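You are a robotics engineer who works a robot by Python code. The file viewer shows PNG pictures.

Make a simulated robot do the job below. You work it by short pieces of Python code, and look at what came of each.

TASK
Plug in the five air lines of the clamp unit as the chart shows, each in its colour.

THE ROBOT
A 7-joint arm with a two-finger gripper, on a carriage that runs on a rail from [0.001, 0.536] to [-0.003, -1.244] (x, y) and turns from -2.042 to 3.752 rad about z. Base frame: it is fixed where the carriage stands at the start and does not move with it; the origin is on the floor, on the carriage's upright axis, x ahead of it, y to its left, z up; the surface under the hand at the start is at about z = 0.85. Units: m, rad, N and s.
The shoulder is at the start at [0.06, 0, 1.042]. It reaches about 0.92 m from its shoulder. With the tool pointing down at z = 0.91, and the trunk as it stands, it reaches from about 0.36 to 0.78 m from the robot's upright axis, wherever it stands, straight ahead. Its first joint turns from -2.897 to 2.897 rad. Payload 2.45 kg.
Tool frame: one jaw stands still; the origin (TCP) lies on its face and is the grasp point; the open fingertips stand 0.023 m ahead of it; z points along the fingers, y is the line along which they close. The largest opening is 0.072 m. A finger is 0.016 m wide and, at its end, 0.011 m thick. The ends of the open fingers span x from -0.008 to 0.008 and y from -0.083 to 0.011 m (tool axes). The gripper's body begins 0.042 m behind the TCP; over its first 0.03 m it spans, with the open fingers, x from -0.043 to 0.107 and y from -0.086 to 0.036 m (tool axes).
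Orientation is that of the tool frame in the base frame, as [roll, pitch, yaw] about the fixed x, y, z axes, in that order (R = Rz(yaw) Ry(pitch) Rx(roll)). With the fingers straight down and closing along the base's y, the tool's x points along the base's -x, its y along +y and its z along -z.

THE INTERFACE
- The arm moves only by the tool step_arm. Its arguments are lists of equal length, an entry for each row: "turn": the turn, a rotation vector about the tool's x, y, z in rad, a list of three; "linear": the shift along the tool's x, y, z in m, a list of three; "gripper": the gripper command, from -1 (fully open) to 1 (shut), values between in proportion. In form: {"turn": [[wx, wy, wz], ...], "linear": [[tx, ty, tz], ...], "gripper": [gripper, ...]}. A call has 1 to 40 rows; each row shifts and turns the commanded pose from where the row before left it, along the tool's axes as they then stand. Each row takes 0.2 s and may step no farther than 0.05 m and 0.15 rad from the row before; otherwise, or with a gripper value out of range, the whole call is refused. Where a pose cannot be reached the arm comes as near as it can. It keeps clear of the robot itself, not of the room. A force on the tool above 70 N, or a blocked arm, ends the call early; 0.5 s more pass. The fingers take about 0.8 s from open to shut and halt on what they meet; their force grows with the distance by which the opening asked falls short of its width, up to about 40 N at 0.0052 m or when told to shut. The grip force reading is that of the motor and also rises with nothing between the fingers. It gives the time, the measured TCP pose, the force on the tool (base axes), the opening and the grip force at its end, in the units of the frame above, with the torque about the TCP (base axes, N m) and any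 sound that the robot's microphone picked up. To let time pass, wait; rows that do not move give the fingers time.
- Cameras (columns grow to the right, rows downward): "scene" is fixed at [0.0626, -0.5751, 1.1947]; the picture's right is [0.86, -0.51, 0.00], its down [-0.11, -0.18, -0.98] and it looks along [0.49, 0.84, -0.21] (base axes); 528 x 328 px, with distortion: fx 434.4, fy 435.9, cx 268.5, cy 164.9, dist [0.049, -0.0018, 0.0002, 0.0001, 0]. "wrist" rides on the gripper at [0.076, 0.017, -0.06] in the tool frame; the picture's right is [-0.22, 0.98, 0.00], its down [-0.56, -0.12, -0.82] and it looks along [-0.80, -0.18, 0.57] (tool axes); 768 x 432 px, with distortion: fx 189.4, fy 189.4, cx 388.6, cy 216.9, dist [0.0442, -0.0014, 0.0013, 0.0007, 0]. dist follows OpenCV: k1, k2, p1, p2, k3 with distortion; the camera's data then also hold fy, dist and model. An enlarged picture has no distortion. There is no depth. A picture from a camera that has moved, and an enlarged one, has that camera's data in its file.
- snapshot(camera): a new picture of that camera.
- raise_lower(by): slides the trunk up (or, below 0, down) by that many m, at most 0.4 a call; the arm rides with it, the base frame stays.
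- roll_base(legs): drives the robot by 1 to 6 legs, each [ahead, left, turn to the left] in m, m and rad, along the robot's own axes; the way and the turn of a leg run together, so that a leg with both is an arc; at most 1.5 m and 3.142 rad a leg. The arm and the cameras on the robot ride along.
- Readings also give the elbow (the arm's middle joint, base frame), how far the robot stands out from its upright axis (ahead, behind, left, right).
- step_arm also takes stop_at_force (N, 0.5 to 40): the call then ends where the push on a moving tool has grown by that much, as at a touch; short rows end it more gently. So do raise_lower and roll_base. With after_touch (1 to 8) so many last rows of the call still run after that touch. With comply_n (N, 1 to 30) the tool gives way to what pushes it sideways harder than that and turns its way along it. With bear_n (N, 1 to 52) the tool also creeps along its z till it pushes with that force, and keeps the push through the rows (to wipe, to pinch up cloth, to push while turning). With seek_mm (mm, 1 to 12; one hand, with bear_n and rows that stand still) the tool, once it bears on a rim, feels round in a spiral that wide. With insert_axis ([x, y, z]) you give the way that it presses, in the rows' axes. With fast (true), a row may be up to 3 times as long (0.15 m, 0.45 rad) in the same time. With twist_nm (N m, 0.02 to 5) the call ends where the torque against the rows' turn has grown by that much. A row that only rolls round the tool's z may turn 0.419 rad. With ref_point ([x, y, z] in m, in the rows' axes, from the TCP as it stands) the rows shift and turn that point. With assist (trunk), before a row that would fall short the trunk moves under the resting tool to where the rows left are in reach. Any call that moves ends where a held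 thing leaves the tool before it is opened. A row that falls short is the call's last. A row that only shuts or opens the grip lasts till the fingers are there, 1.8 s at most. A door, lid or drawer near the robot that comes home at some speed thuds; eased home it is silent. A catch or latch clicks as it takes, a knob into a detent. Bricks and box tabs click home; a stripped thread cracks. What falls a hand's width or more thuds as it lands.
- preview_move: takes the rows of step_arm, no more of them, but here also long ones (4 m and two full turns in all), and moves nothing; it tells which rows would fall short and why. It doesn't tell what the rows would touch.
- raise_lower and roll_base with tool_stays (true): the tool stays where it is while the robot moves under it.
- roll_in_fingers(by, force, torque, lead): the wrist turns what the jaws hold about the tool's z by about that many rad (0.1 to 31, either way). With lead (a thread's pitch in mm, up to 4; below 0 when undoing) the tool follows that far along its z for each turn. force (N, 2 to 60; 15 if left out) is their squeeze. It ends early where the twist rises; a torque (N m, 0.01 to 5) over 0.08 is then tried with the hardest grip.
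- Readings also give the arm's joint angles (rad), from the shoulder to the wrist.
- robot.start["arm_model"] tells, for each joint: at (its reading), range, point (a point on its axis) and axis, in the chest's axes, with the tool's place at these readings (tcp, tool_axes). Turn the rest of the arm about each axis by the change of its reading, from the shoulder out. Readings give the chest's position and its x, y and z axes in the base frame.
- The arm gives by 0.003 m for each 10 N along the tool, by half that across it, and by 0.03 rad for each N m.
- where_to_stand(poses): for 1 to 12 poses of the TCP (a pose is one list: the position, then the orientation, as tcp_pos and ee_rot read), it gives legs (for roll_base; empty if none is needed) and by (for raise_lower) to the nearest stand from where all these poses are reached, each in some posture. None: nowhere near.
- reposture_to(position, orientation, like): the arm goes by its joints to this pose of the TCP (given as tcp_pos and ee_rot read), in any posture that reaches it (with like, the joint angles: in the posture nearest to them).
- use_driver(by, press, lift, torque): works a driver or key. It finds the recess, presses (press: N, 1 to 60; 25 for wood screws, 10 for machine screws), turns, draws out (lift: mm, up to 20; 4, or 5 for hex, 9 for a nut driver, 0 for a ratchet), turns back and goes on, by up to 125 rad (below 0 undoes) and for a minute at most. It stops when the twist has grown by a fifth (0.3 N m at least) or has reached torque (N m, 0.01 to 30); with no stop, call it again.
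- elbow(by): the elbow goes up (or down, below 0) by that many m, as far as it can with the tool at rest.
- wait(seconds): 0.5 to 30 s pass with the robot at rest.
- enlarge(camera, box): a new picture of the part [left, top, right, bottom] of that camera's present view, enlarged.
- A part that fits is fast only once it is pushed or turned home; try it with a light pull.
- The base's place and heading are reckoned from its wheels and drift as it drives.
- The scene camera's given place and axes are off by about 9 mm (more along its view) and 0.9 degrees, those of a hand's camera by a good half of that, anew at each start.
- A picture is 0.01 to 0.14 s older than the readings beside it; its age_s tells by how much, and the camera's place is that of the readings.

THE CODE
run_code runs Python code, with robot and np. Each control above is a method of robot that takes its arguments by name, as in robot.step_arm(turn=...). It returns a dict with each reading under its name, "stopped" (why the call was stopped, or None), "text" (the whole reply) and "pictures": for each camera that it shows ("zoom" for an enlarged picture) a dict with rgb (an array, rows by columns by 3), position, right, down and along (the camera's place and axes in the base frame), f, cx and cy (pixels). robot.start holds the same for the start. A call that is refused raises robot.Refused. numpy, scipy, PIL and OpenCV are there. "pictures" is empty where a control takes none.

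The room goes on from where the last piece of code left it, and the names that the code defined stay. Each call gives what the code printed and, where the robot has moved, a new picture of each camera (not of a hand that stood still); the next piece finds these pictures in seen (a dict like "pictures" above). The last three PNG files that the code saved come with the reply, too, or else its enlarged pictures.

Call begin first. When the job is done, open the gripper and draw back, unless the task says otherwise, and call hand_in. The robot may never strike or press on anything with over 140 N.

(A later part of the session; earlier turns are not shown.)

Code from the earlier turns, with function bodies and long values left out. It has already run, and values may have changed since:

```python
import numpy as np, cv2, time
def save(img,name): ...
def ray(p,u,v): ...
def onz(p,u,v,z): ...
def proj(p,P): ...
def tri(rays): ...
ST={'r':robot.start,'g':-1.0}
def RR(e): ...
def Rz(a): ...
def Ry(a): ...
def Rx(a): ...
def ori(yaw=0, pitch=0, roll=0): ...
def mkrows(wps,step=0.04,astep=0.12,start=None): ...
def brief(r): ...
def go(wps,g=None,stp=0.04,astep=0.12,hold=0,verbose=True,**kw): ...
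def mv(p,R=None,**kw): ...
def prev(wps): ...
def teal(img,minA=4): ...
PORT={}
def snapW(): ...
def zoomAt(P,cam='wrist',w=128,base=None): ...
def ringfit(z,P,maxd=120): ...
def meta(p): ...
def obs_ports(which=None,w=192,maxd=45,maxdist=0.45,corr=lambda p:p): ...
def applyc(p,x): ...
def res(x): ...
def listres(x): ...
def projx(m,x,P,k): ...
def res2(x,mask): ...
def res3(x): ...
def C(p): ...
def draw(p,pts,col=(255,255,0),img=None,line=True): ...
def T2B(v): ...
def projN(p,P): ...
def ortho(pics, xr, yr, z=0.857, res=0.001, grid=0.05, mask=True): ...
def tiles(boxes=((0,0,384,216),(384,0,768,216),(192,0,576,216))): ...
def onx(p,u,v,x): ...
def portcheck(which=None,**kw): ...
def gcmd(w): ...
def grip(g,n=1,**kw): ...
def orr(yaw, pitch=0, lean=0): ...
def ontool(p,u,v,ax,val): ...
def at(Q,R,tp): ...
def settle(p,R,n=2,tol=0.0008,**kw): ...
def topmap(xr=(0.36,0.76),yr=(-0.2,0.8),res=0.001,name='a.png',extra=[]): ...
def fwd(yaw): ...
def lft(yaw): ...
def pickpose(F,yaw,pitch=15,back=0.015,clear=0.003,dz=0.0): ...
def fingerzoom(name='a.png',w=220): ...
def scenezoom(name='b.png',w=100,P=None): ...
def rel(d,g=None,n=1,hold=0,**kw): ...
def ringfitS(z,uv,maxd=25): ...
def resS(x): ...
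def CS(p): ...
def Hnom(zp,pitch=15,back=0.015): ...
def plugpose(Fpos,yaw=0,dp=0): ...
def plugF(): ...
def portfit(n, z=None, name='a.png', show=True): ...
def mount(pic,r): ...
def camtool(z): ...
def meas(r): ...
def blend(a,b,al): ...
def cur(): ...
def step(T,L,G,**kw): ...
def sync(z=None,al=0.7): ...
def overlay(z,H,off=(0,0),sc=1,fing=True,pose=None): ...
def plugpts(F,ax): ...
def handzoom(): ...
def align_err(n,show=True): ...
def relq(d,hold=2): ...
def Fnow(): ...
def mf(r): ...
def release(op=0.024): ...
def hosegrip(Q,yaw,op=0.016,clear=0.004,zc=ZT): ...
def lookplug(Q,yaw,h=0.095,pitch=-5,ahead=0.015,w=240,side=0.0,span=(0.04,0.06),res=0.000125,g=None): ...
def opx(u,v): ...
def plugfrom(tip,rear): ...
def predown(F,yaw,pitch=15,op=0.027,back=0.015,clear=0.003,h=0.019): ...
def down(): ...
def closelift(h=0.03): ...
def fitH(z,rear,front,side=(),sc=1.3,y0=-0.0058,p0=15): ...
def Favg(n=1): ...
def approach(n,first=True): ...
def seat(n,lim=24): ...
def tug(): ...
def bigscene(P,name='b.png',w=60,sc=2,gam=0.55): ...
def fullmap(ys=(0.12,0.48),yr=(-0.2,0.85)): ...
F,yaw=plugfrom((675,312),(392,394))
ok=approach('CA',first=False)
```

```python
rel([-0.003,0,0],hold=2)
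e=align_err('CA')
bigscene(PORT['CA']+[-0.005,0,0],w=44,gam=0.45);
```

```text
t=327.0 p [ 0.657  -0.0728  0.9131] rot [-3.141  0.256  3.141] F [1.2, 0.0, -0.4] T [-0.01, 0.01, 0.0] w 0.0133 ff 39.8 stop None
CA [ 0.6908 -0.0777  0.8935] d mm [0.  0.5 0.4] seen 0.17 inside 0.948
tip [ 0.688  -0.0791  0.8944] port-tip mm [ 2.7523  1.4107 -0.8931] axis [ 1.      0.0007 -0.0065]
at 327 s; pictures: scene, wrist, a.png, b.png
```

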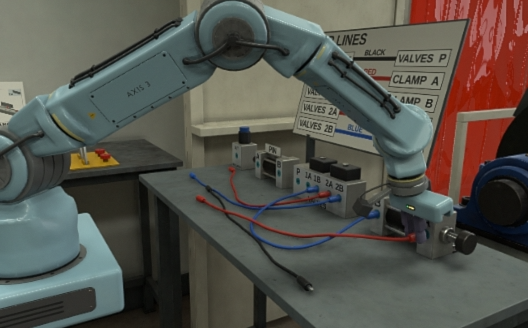

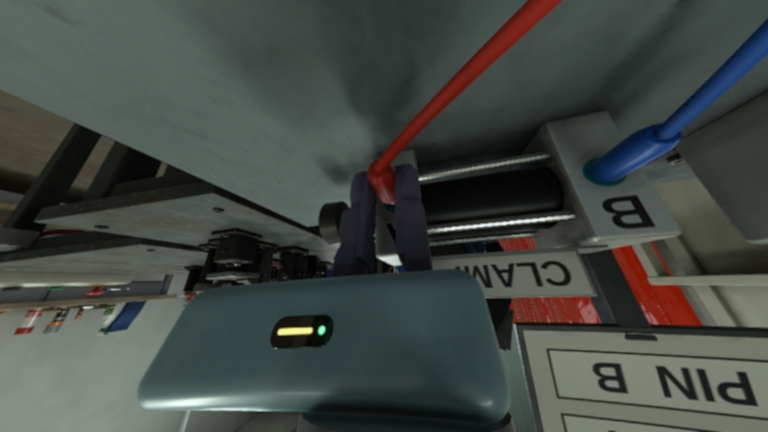

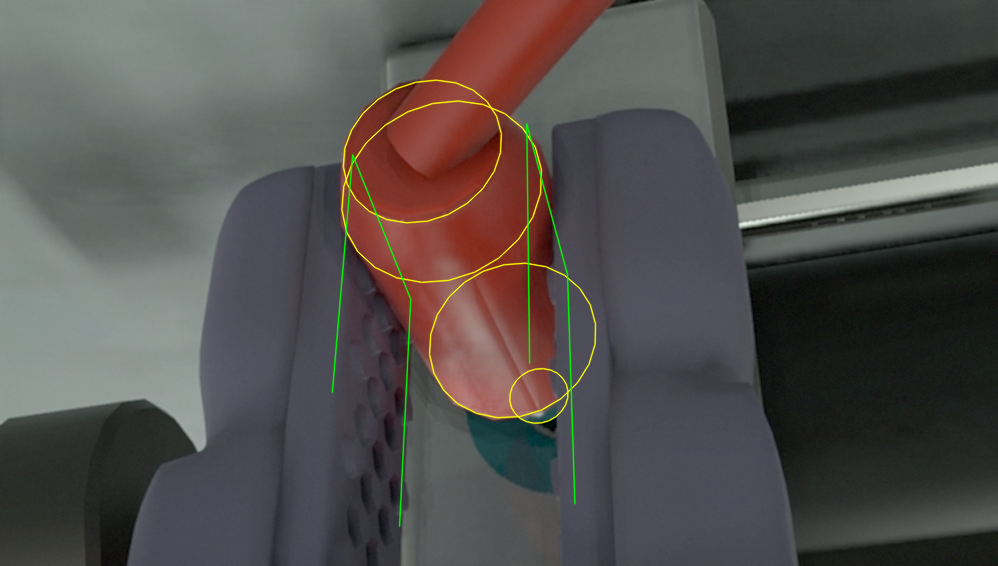

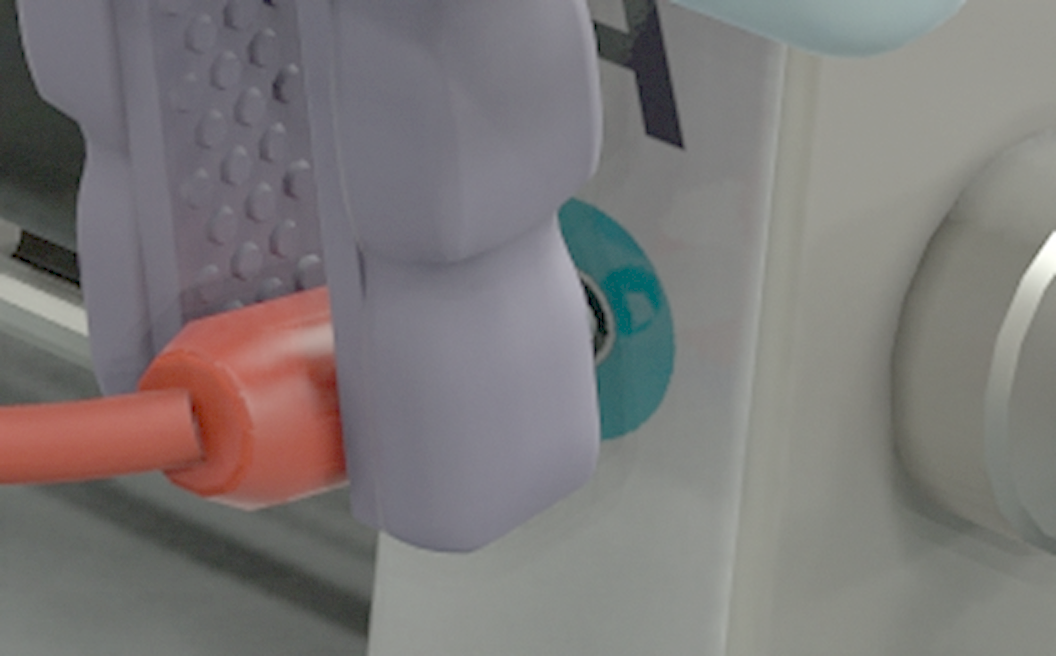

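```python
def retry(n,dy,dz):
    rel([0,dy,dz],hold=1)
    r=rel([0.016,0,0],n=16,stop_at_force=6)
    F=Fnow();d=F[0]+0.012-PORT[n][0];print('F',F,'pin in by mm',d*1000)
    return d>0.003
ok=retry('CA',0.0015,-0.0006)
if ok: seat('CA',lim=20);tug()
bigscene(PORT['CA']+[-0.01,0,0],w=60);
```

```text
t=327.5 p [ 0.6579 -0.0707  0.9134] rot [-3.141  0.256 -3.14 ] F [0.6, -0.3, -0.7] T [-0.01, -0.01, -0.01] w 0.0133 ff 39.9 stop None
t=330.4 p [ 0.6657 -0.0718  0.9126] rot [-3.141  0.256  3.141] F [1.9, -0.2, 0.1] T [0.02, -0.08, 0.0] w 0.0133 ff 39.6 stop stopped in row 12: the force on the tool changed by as much as was asked; the commanded pose now lies on the row's line, as far along as the tool got
F [ 0.6851 -0.0762  0.8926] pin in by mm 6.251146944414199
0 gap 5.1 [-3.06  0.36  0.76] 0.0133
1 gap 4.9 [-8.9   1.02  3.13] 0.0133
2 gap 4.0 [-11.91   3.22   1.29] 0.0133
3 gap 1.7 [-10.16   2.72   0.57] 0.0133
4 gap -0.6 [-11.15   2.     1.1 ] 0.0133
5 gap -1.2 [-15.42   2.58   1.05] 0.0133
6 gap -0.7 [-19.13   2.77   1.4 ] 0.0133
!! off the plan by [-0.0062  0.      0.0004] 0.009540839039446657
7 gap 0.1 [-25.02   5.53   1.54] 0.0133
!! off the plan by [ 0.0074  0.     -0.0003] 0.006422975265425936
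unload [-5.17  1.03  1.49]
pull [ 3.88 -0.33  2.45] [ 0.6898 -0.0784  0.8937]
press [-17.44   3.39   4.37] [ 0.6907 -0.0773  0.8922]
rest [-5.61  0.62  2.7 ]
at 342 s; pictures: scene, wrist, a.png, b.png
```

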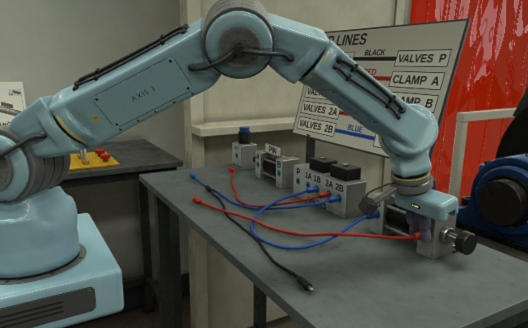

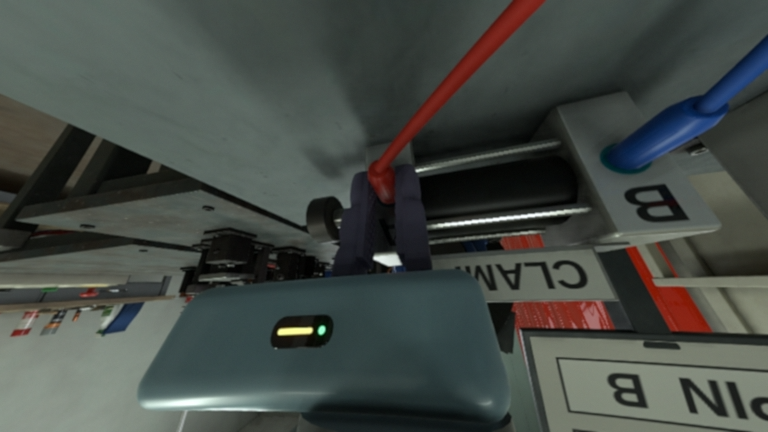

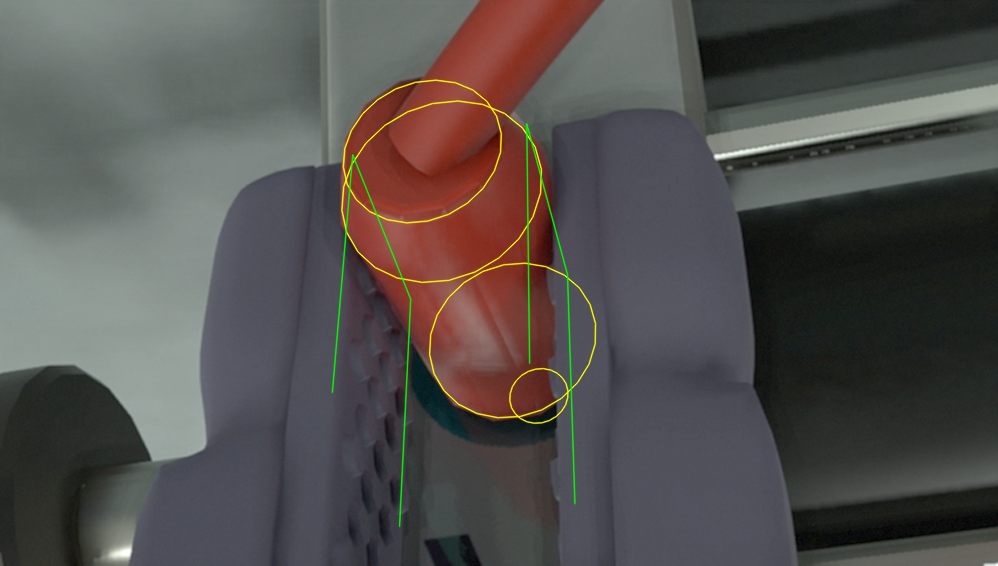

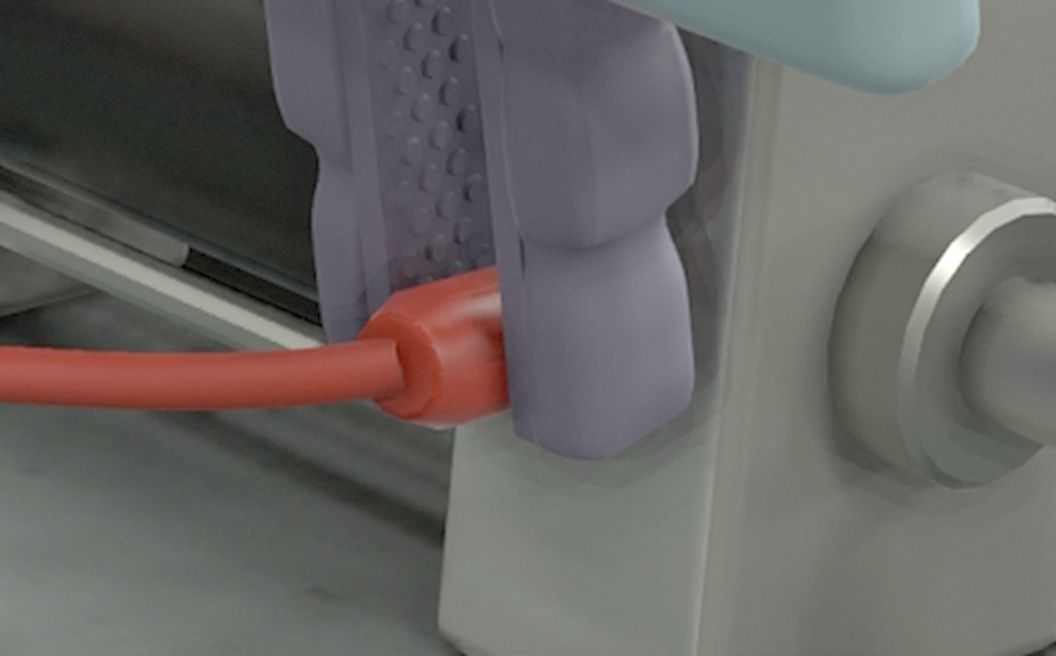

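```python
release(0.022)
bigscene(PORT['CA']+[-0.01,0.0,0],w=70,sc=1);
pics=fullmap()
```

```text
t=342.8 p [ 0.6713 -0.0706  0.9119] rot [3.14  0.249 3.141] F [-0.9, 2.3, 0.1] T [0.06, -0.03, 0.01] w 0.022 ff 0.1 stop None
t=343.4 p [ 0.6715 -0.0691  0.9108] rot [-3.138  0.258 -3.141] F [-0.7, 0.4, -0.4] T [0.0, -0.01, 0.0] w 0.022 ff 0.1 stop None
t=344.4 p [ 0.6639 -0.0683  0.9413] rot [-3.138  0.258 -3.141] F [-0.6, -0.1, -0.8] T [0.02, 0.0, 0.0] w 0.022 ff 0.0 stop None
t=345.4 p [ 0.6323 -0.0672  0.9918] rot [-3.138  0.259 -3.141] F [0.1, 1.0, -0.2] T [0.0, -0.01, 0.01] w 0.022 ff 0.0 stop None
at 350 s; pictures: scene, wrist, b.png, a.png
```

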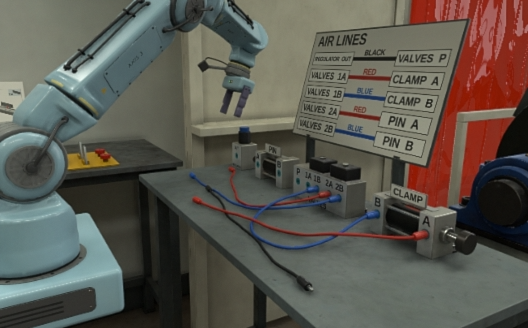

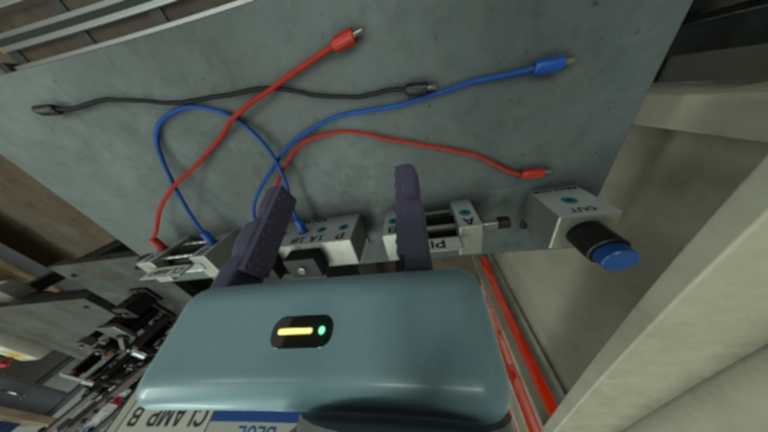

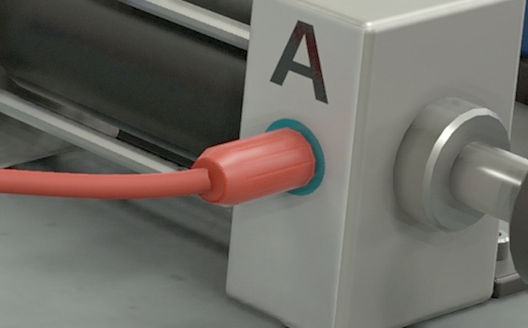

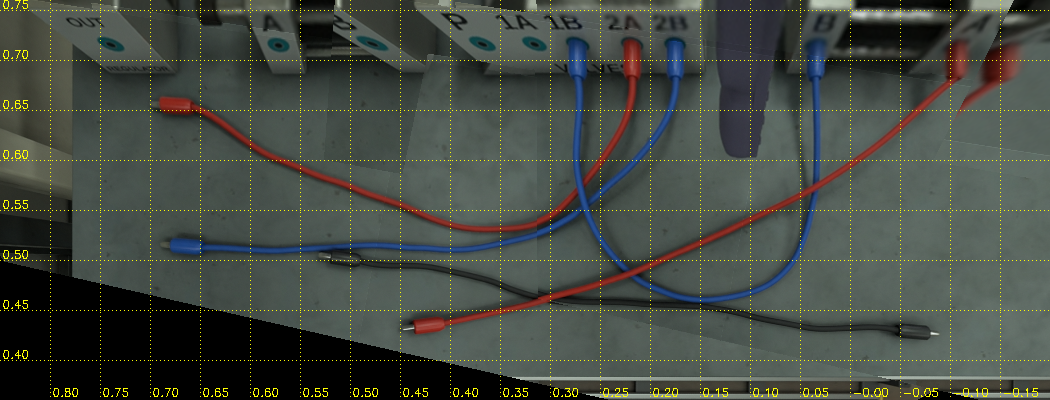

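```python
go([([0.47,0.44,1.04],ori(50,-5))],g=gcmd(0.027),verbose=False)
z1=lookplug([0.434,0.422],98)
```

```text
t=353.6 p [0.4311 0.4364 0.9523] rot [ 3.14  -0.091 -1.431] F [0.8, 0.0, 0.3] T [0.01, 0.04, 0.0] w 0.0267 ff 0.0 stop None
at 354 s; pictures: scene, wrist, b.png
```

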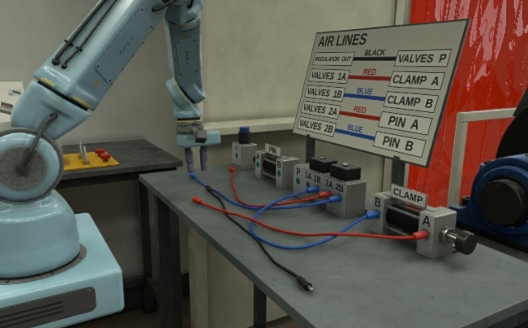

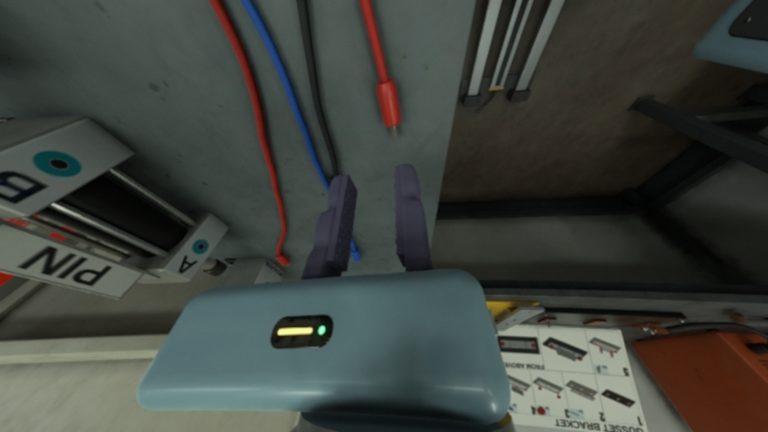

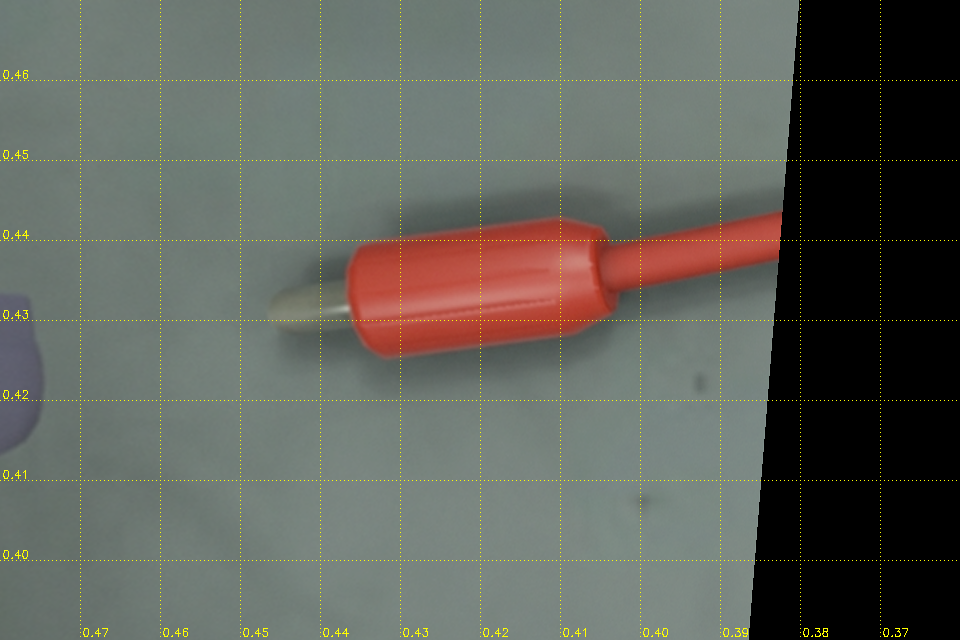

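```python
F,yaw=plugfrom((269,315),(606,270))
predown(F,yaw);down();fingerzoom('c.png');closelift(0.008)
H=[-0.0147,-0.0059,0.0220,15]
go([plugpose([0.455,0.42,0.895],82),plugpose([0.53,0.385,0.92],48),plugpose([0.605,0.335,0.915],18),plugpose(PORT['1A']+[-0.04,0.008,-0.002])],stp=0.012,astep=0.08,hold=2)
e=align_err('1A');scenezoom(w=260);
```

```text
F [0.4322 0.4342] yaw 97.60577957438184 len 0.042498897044511603
t=356.9 p [0.425  0.4131 0.8937] rot [-3.14   0.267 -1.437] F [0.0, 0.0, 0.4] T [0.0, 0.0, -0.01] w 0.0267 ff 0.0 stop None
target [0.4247 0.4135 0.8933]
t=360.5 p [0.4256 0.4143 0.875 ] rot [ 3.139  0.261 -1.438] F [0.3, 0.3, 1.0] T [0.01, 0.0, 0.01] w 0.0267 ff 0.0 stop stopped in row 8: the force on the tool changed by as much as was asked; the commanded pose now lies on the row's line, as far along as the tool got
target [0.4247 0.4135 0.8743]
t=361.0 p [0.4257 0.4143 0.875 ] rot [ 3.141  0.261 -1.438] F [0.8, -0.1, 4.1] T [-0.01, -0.09, 0.01] w 0.0263 ff 0.1 stop None
t=361.6 p [0.4257 0.4143 0.875 ] rot [ 3.141  0.261 -1.438] F [0.6, -0.3, 3.5] T [-0.02, -0.03, -0.04] w 0.0161 ff 0.0 stop None
t=362.6 p [0.4257 0.4143 0.875 ] rot [ 3.141  0.261 -1.438] F [0.4, 0.0, 1.5] T [-0.04, 0.04, 0.01] w 0.0132 ff 39.2 stop None
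t=363.7 p [0.4251 0.4126 0.8819] rot [-3.14   0.26  -1.437] F [1.1, -0.8, 0.2] T [0.04, -0.03, 0.03] w 0.0132 ff 39.5 stop None
t=369.0 p [0.6296 0.3084 0.9085] rot [3.14  0.263 3.141] F [0.5, 0.5, -0.4] T [-0.01, 0.02, 0.01] w 0.0132 ff 39.0 stop None
1A [0.6915 0.2949 0.8949] d mm [0.  0.5 1. ] seen 0.34 inside 0.993
tip [0.6623 0.3022 0.8909] port-tip mm [29.2149 -7.2372  3.9784] axis [1.     0.0006 0.0028]
at 369 s; pictures: scene, wrist, c.png, a.png, b.png
```

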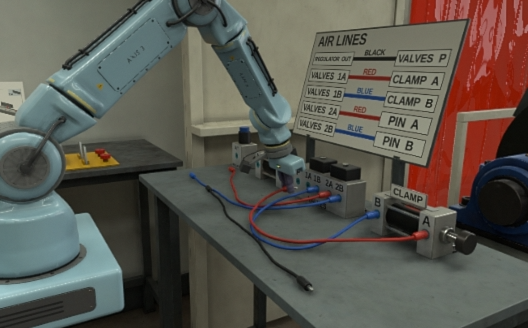

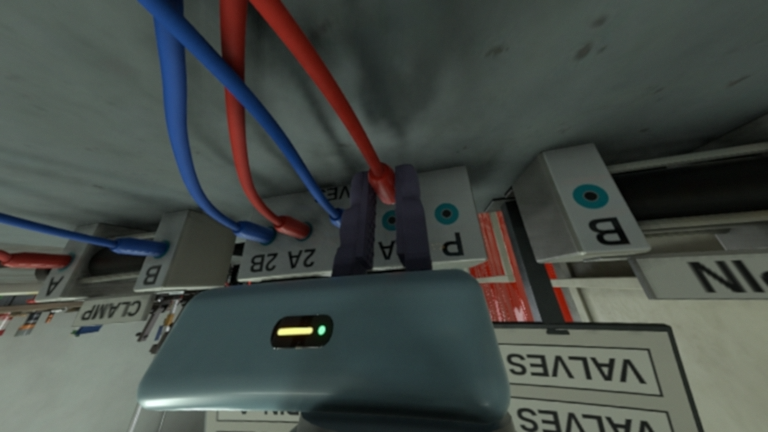

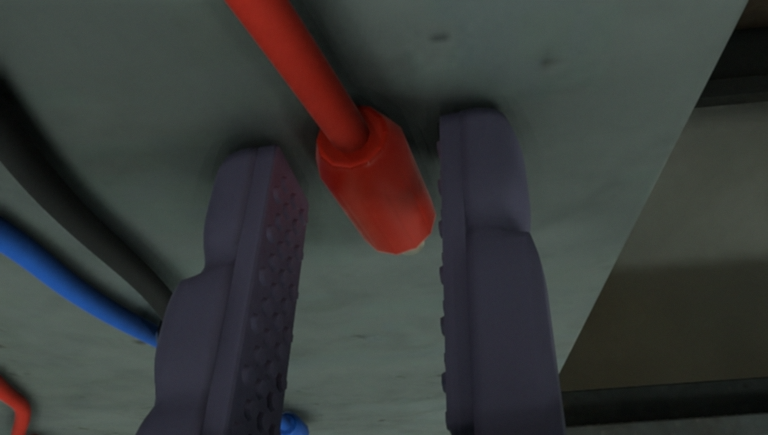

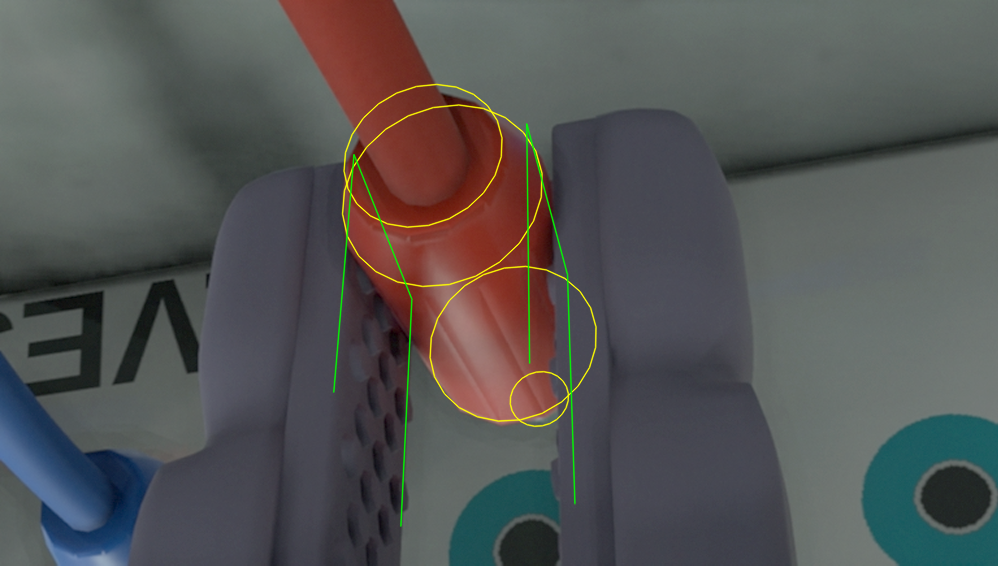

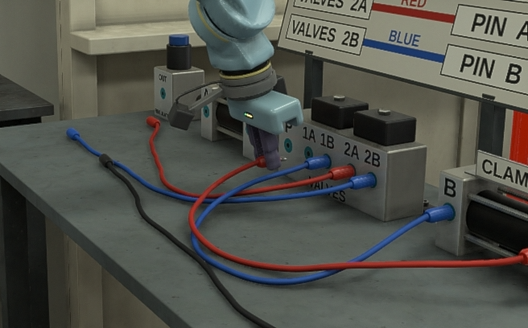

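```python
H=[-0.0153,-0.0059,0.0221,16]
def approach(n,first=True):
    if first: mv(*plugpose(PORT[n]+[-0.04,0.009,-0.002]),stp=0.008,hold=2,verbose=False)
    e=align_err(n,False)
    rel([e[0]-0.016,e[1],e[2]],n=3,hold=2)
    e=align_err(n,False)
    if np.hypot(e[1],e[2])>0.0025: print('not lined up');return False
    rel([e[0]-0.005,0.7*e[1],0.7*e[2]],n=4,hold=2)
    e=align_err(n)
    if np.hypot(e[1],e[2])>0.003: print('not lined up');return False
    if np.hypot(e[1],e[2])>0.0005: rel([0.001,0.7*e[1],0.7*e[2]],hold=1)
    r=rel([0.019,0,0],n=19,stop_at_force=6)
    F=Fnow();print('F',F,'pin in by mm',(F[0]+0.012-PORT[n][0])*1000)
    return F[0]+0.012-PORT[n][0]>0.003
ok=approach('1A');print(ok)
if ok: seat('1A',lim=20);tug()
bigscene(PORT['1A']+[-0.01,0,0],w=44);
```

```text
1A [0.6915 0.2948 0.8923] d mm [ 0.   0.4 -1.6] seen 0.40 inside 0.992
tip [0.6629 0.3032 0.889 ] port-tip mm [28.6134 -8.4096  3.2753] axis [ 1.      0.0009 -0.0094]
t=370.9 p [0.6441 0.3023 0.9124] rot [-3.138  0.27  -3.139] F [-0.3, 0.3, 0.5] T [-0.03, 0.01, -0.03] w 0.0132 ff 39.4 stop None
1A [0.6915 0.2943 0.8919] d mm [ 0.  -0.1 -2. ] seen 0.35 inside 0.989
tip [0.6747 0.2955 0.8924] port-tip mm [16.7822 -1.1953 -0.5775] axis [ 0.9999  0.0005 -0.0104]
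t=372.1 p [0.6542 0.3023 0.9117] rot [-3.138  0.27  -3.139] F [-0.3, 0.2, -0.2] T [0.03, 0.02, 0.0] w 0.0132 ff 40.5 stop None
1A [0.6915 0.294  0.8936] d mm [ 0.  -0.4 -0.3] seen 0.12 inside 0.992
tip [0.6869 0.2941 0.8931] port-tip mm [ 4.6501 -0.0442  0.4716] axis [ 1.      0.0006 -0.0099]
t=374.1 p [0.6608 0.3003 0.9116] rot [-3.14   0.272 -3.137] F [0.3, 0.8, -0.4] T [0.0, 0.02, 0.03] w 0.0132 ff 39.7 stop stopped in row 7: the force on the tool changed by as much as was asked; the commanded pose now lies on the row's line, as far along as the tool got
F [0.6807 0.2946 0.894 ] pin in by mm 1.202694973923779
False
at 374 s; pictures: scene, wrist, a.png, b.png
```

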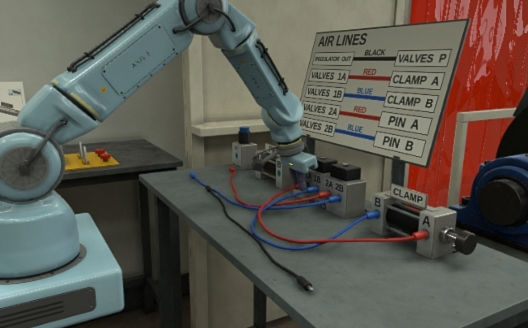

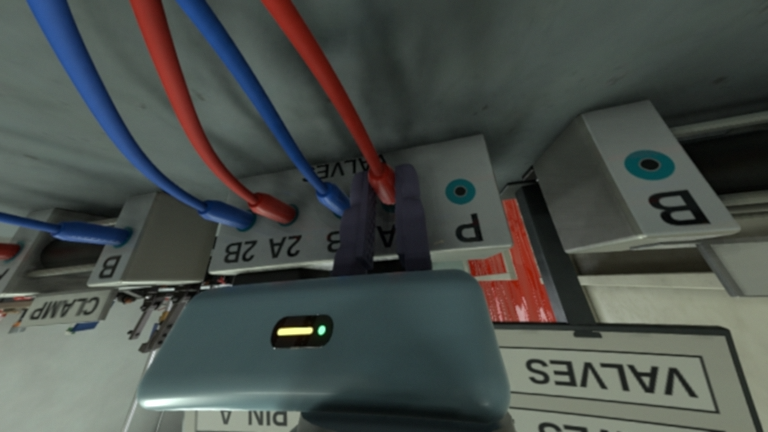

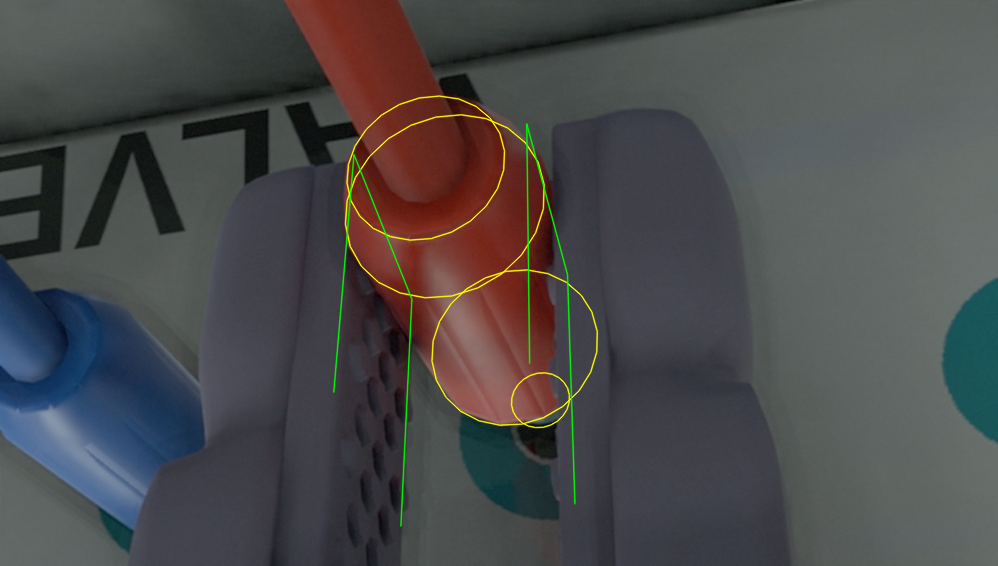

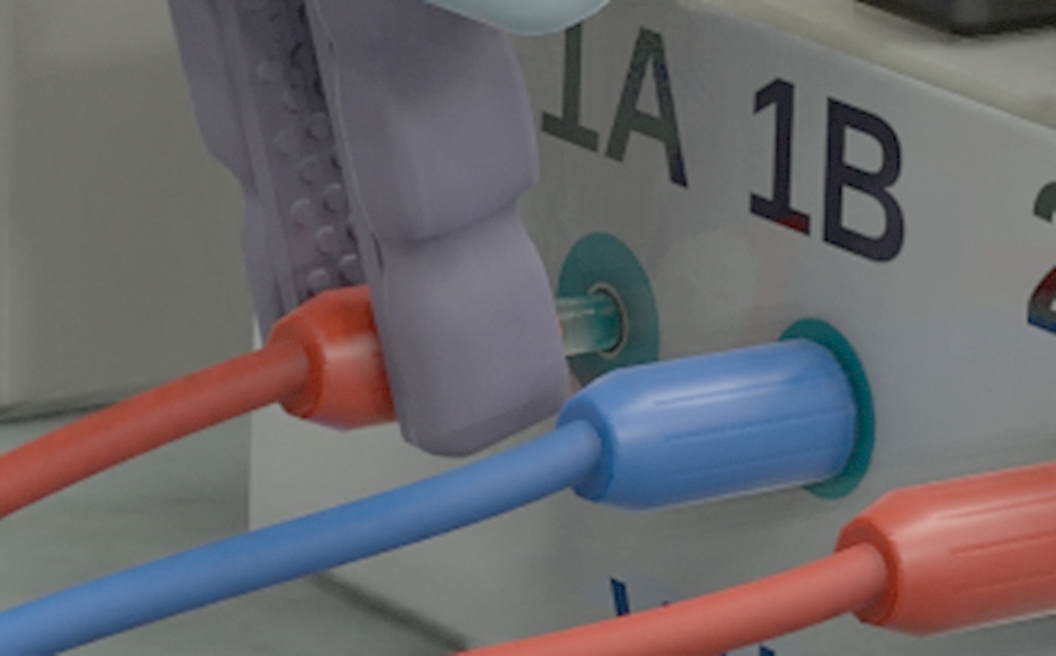

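```python
ok=retry('1A',-0.0005,0.0002)
if ok: seat('1A',lim=20);tug()
bigscene(PORT['1A']+[-0.01,0,0],w=44);
```

```text
t=374.8 p [0.6607 0.3003 0.9114] rot [-3.138  0.278 -3.14 ] F [0.5, 2.6, -0.9] T [0.01, 0.03, 0.1] w 0.0132 ff 39.8 stop None
t=377.0 p [0.6653 0.3011 0.9114] rot [-3.139  0.273 -3.137] F [1.8, 2.6, -0.4] T [0.03, 0.01, 0.11] w 0.0132 ff 40.2 stop stopped in row 9: the force on the tool changed by as much as was asked; the commanded pose now lies on the row's line, as far along as the tool got
F [0.6866 0.2956 0.8942] pin in by mm 7.058886132072839
0 gap 6.5 [-5.01  3.07  0.11] 0.0132
1 gap 4.9 [-8.78  4.4   0.58] 0.0132
2 gap 4.9 [-11.88   4.15   0.34] 0.0132
3 gap 1.1 [-11.69   3.65   0.36] 0.0132
4 gap -0.0 [-12.4    4.4    2.61] 0.0132
5 gap -0.5 [-16.4    4.42   3.01] 0.0132
6 gap -0.9 [-22.62   3.5    2.5 ] 0.0132
unload [-2.88  4.62 -0.44]
pull [ 2.93  3.83 -0.44] [0.6918 0.2938 0.8943]
press [-17.95   3.11   1.68] [0.6918 0.2951 0.8933]
rest [-5.6   4.94  0.15]
at 386 s; pictures: scene, wrist, a.png, b.png
```

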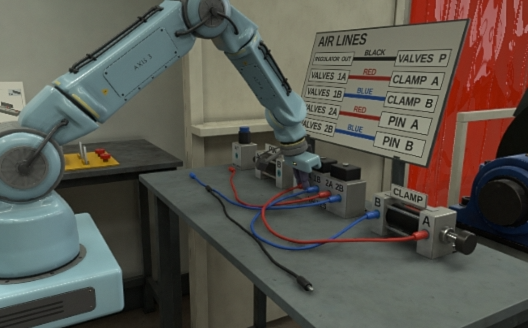

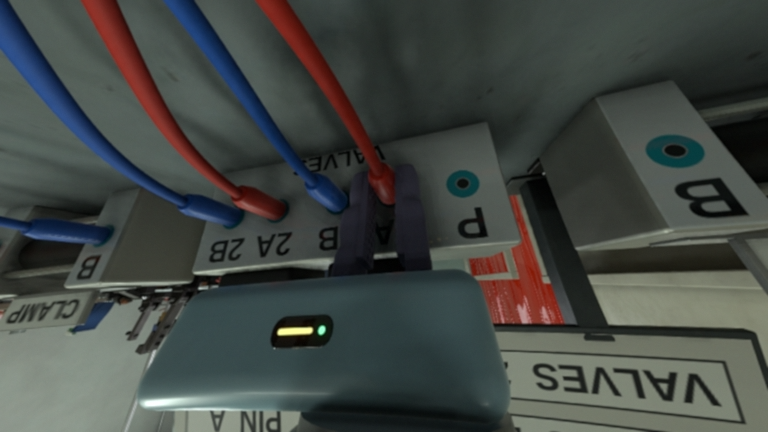

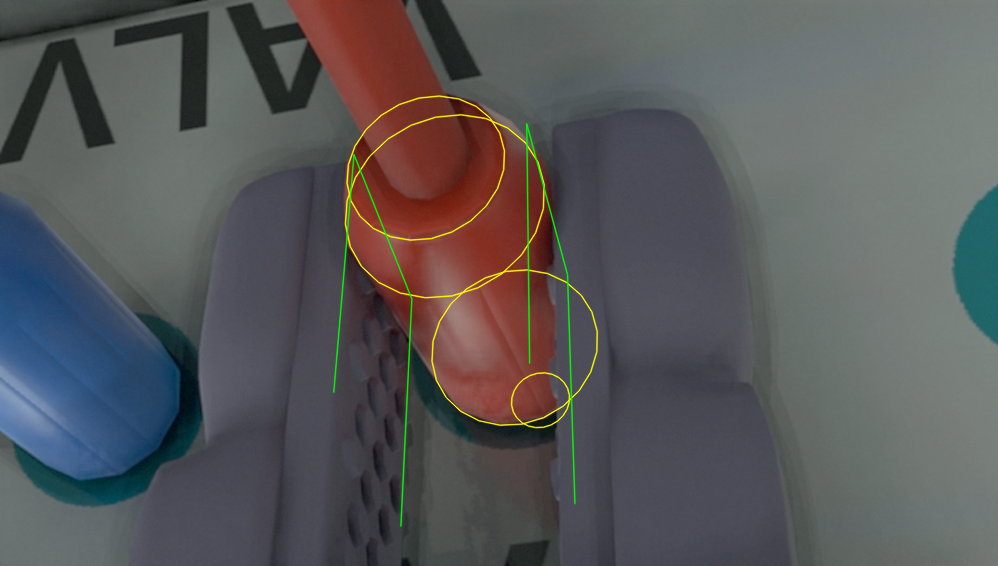

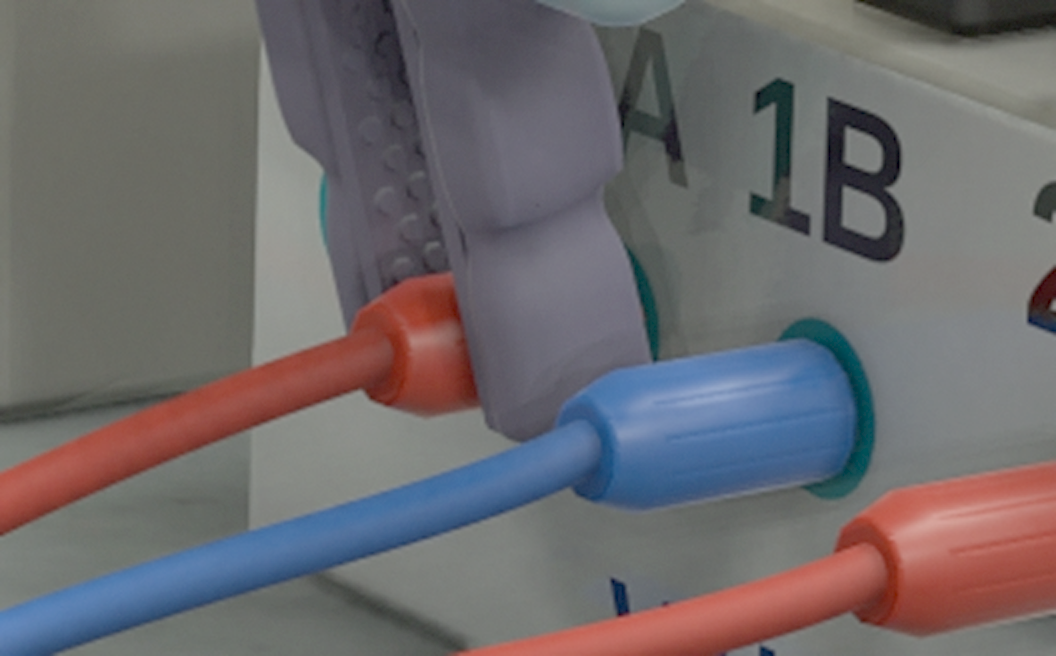

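```python
rel([-0.001,0.0012,0],hold=1)
release(0.020)
bigscene(PORT['1B']+[-0.01,0.0,0],w=70,sc=1);
pics=fullmap()
```

```text
t=386.4 p [0.6716 0.3004 0.9122] rot [3.141 0.276 3.14 ] F [-1.8, 1.6, -0.6] T [0.03, 0.03, 0.05] w 0.0132 ff 39.8 stop None
t=387.2 p [0.6718 0.3014 0.9115] rot [3.141 0.276 3.14 ] F [-1.1, 1.9, 0.3] T [0.04, 0.0, 0.01] w 0.02 ff 0.2 stop None
t=387.8 p [0.6701 0.3035 0.9113] rot [-3.14   0.276  3.14 ] F [-0.5, 0.9, -0.4] T [0.03, 0.01, -0.01] w 0.02 ff 0.1 stop None
t=388.8 p [0.6608 0.3048 0.941 ] rot [-3.14   0.277  3.14 ] F [0.8, 0.2, -0.2] T [0.02, 0.04, -0.02] w 0.02 ff 0.0 stop None
t=390.0 p [0.6313 0.3047 0.9912] rot [3.141 0.277 3.14 ] F [0.1, 0.2, 0.3] T [-0.01, -0.03, -0.01] w 0.02 ff 0.0 stop None
at 394 s; pictures: scene, wrist, b.png, a.png
```

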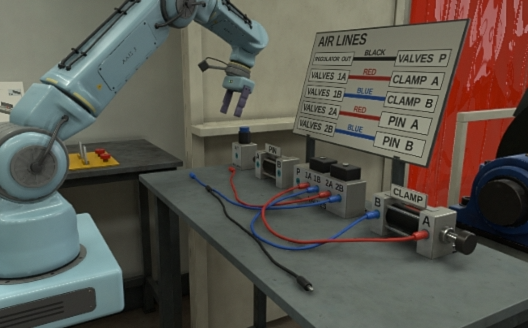

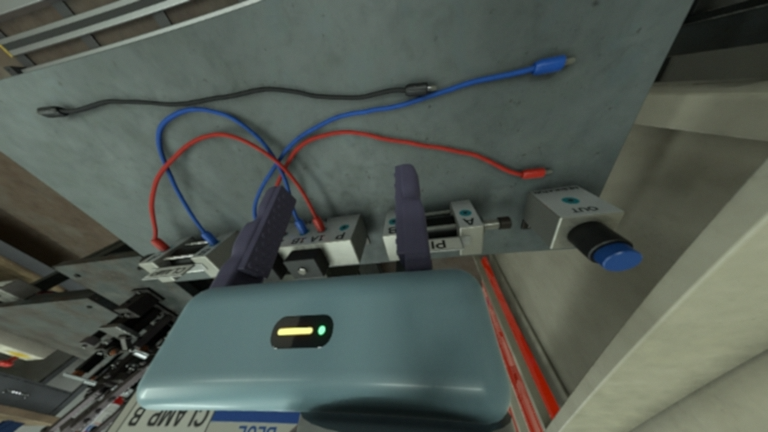

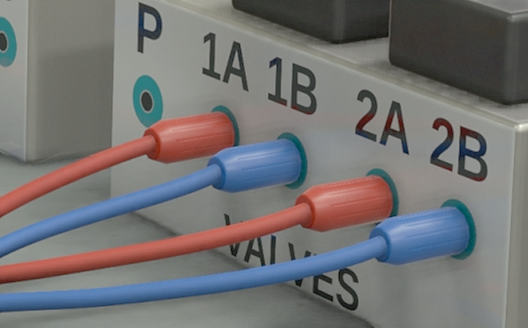

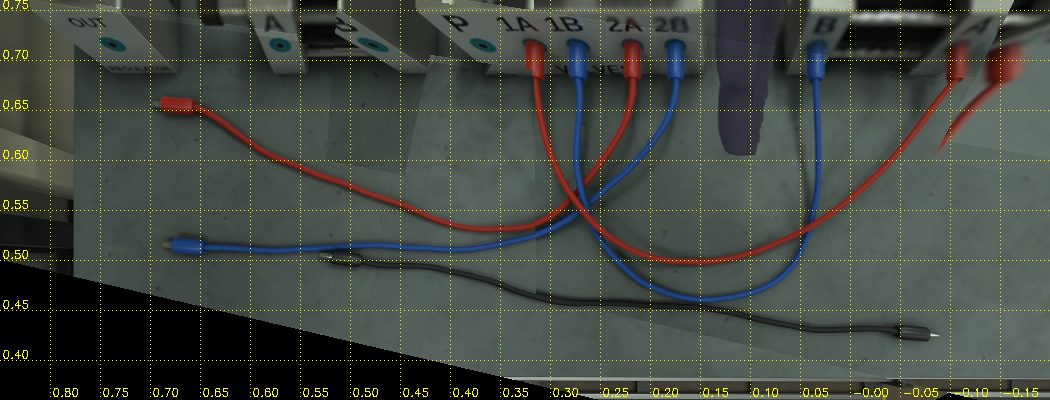

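```python
mv([0.53,0.35,1.06],ori(0,0),hold=1)
r=robot.roll_base(legs=[[0,0.2,0]]);ST['r']=r;ST['est']=meas(r);brief(r);print(r['robot x, y, heading']);sync()
OBS={n:[] for n in ('OUT','PA','PB','P')}
for p,o in [((0.58,0.50,0.96),(0,10,0)),((0.59,0.64,0.96),(0,10,0)),((0.59,0.75,0.97),(-25,10,0)),((0.60,0.60,1.0),(30,0,0)),((0.59,0.42,0.97),(-20,10,0))]:
    mv(p,ori(*o),hold=2,verbose=False)
    ob=obs_ports(list(OBS),corr=C,w=160,maxdist=0.35)
    for n,(m,uv,e) in ob.items(): OBS[n].append(ray(C(m),*uv))
for n,v in OBS.items():
    if len(v)>1:
        P,e=tri(v);print(n,len(v),P,(P-PORT[n])*1000,np.array(e)*1000)
```

```text
t=395.7 p [0.5314 0.349  1.0612] rot [ 3.139  0.    -3.139] F [0.4, 0.2, 0.0] T [-0.01, 0.0, -0.01] w 0.0719 ff 0.0 stop None
t=397.5 p [0.5309 0.5528 1.0596] rot [ 3.14  -0.001  3.139] F [-0.2, 0.5, 0.2] T [-0.01, 0.0, 0.0] w 0.0719 ff 0.1 stop None
[0.0006, 0.4204, 0.003]
OUT 3 [0.6893 0.7088 0.8962] [-2.2084  5.8149  1.232 ] [0.3668 0.537  0.5396]
PA 5 [0.6919 0.5624 0.8943] [ 0.4072  1.5841 -0.6474] [0.116  0.9889 0.814  1.5107 1.4754]
PB 3 [0.6911 0.4384 0.8945] [-0.4752  1.1343  0.0779] [0.5485 1.4996 1.5118]
P 2 [0.69   0.3429 0.8952] [-1.6116  2.5681  1.1873] [1.4225 1.4225]
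at 407 s; pictures: scene, wrist, 786_zoom.png, 787_zoom.png, 788_zoom.png
```

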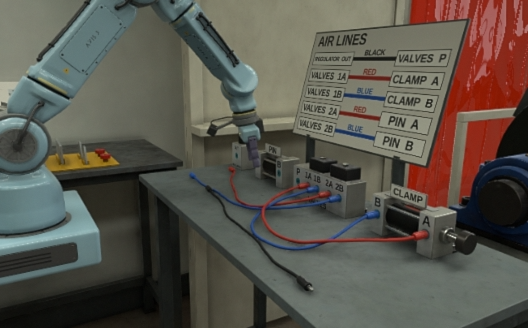

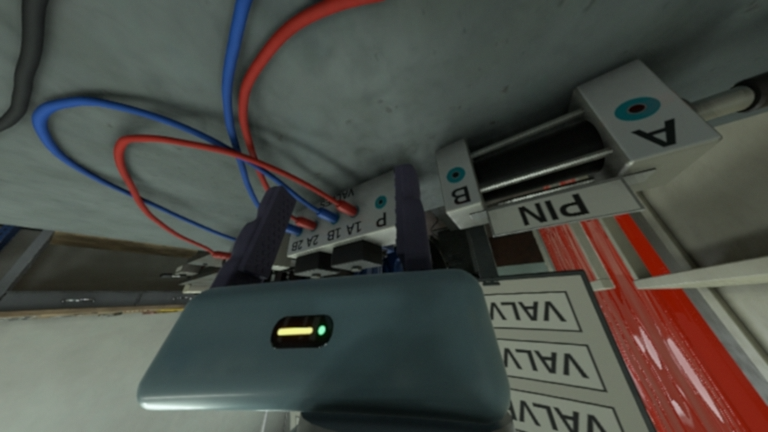

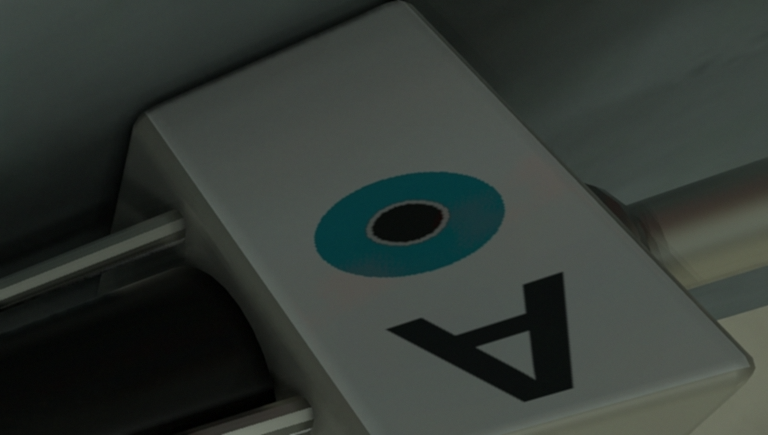

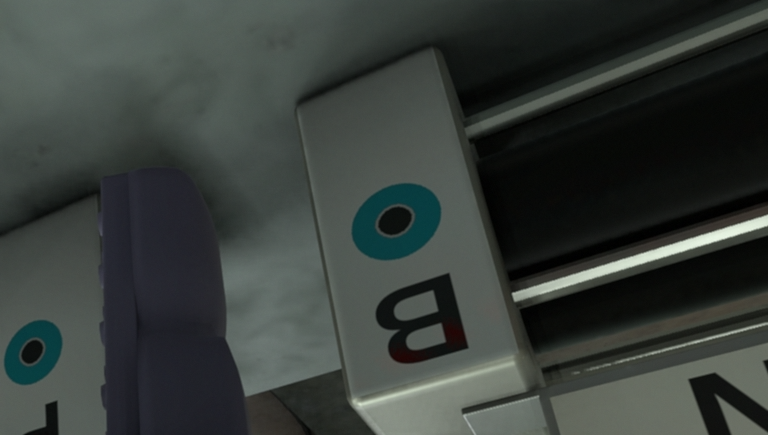

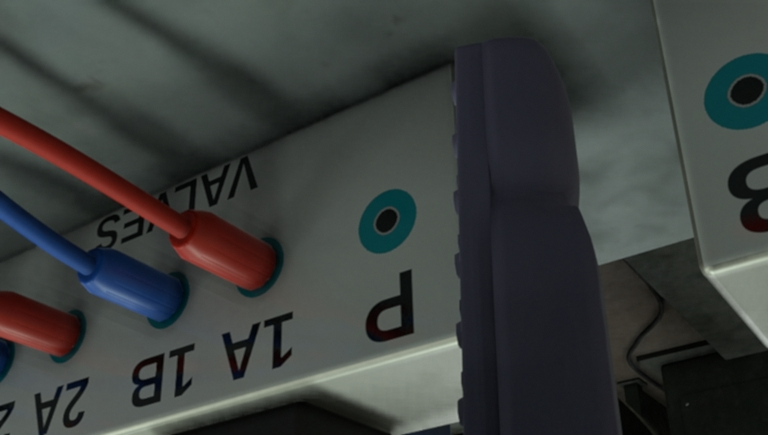

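```python
PORT['OUT']=np.array([0.6908,0.7090,0.8950]);PORT['PA']=np.array([0.6913,0.5622,0.8945]);PORT['PB']=np.array([0.6913,0.4385,0.8943]);PORT['P']=np.array([0.6913,0.3418,0.8941])
go([([0.54,0.56,1.02],ori(40,0))],g=gcmd(0.027),verbose=False)
z1=lookplug([0.514,0.665],88)
```

```text
t=410.9 p [0.5147 0.6796 0.9516] rot [-3.14  -0.085 -1.606] F [0.1, -0.4, -0.3] T [0.01, 0.0, -0.04] w 0.0272 ff 0.0 stop None
at 411 s; pictures: scene, wrist, b.png
```

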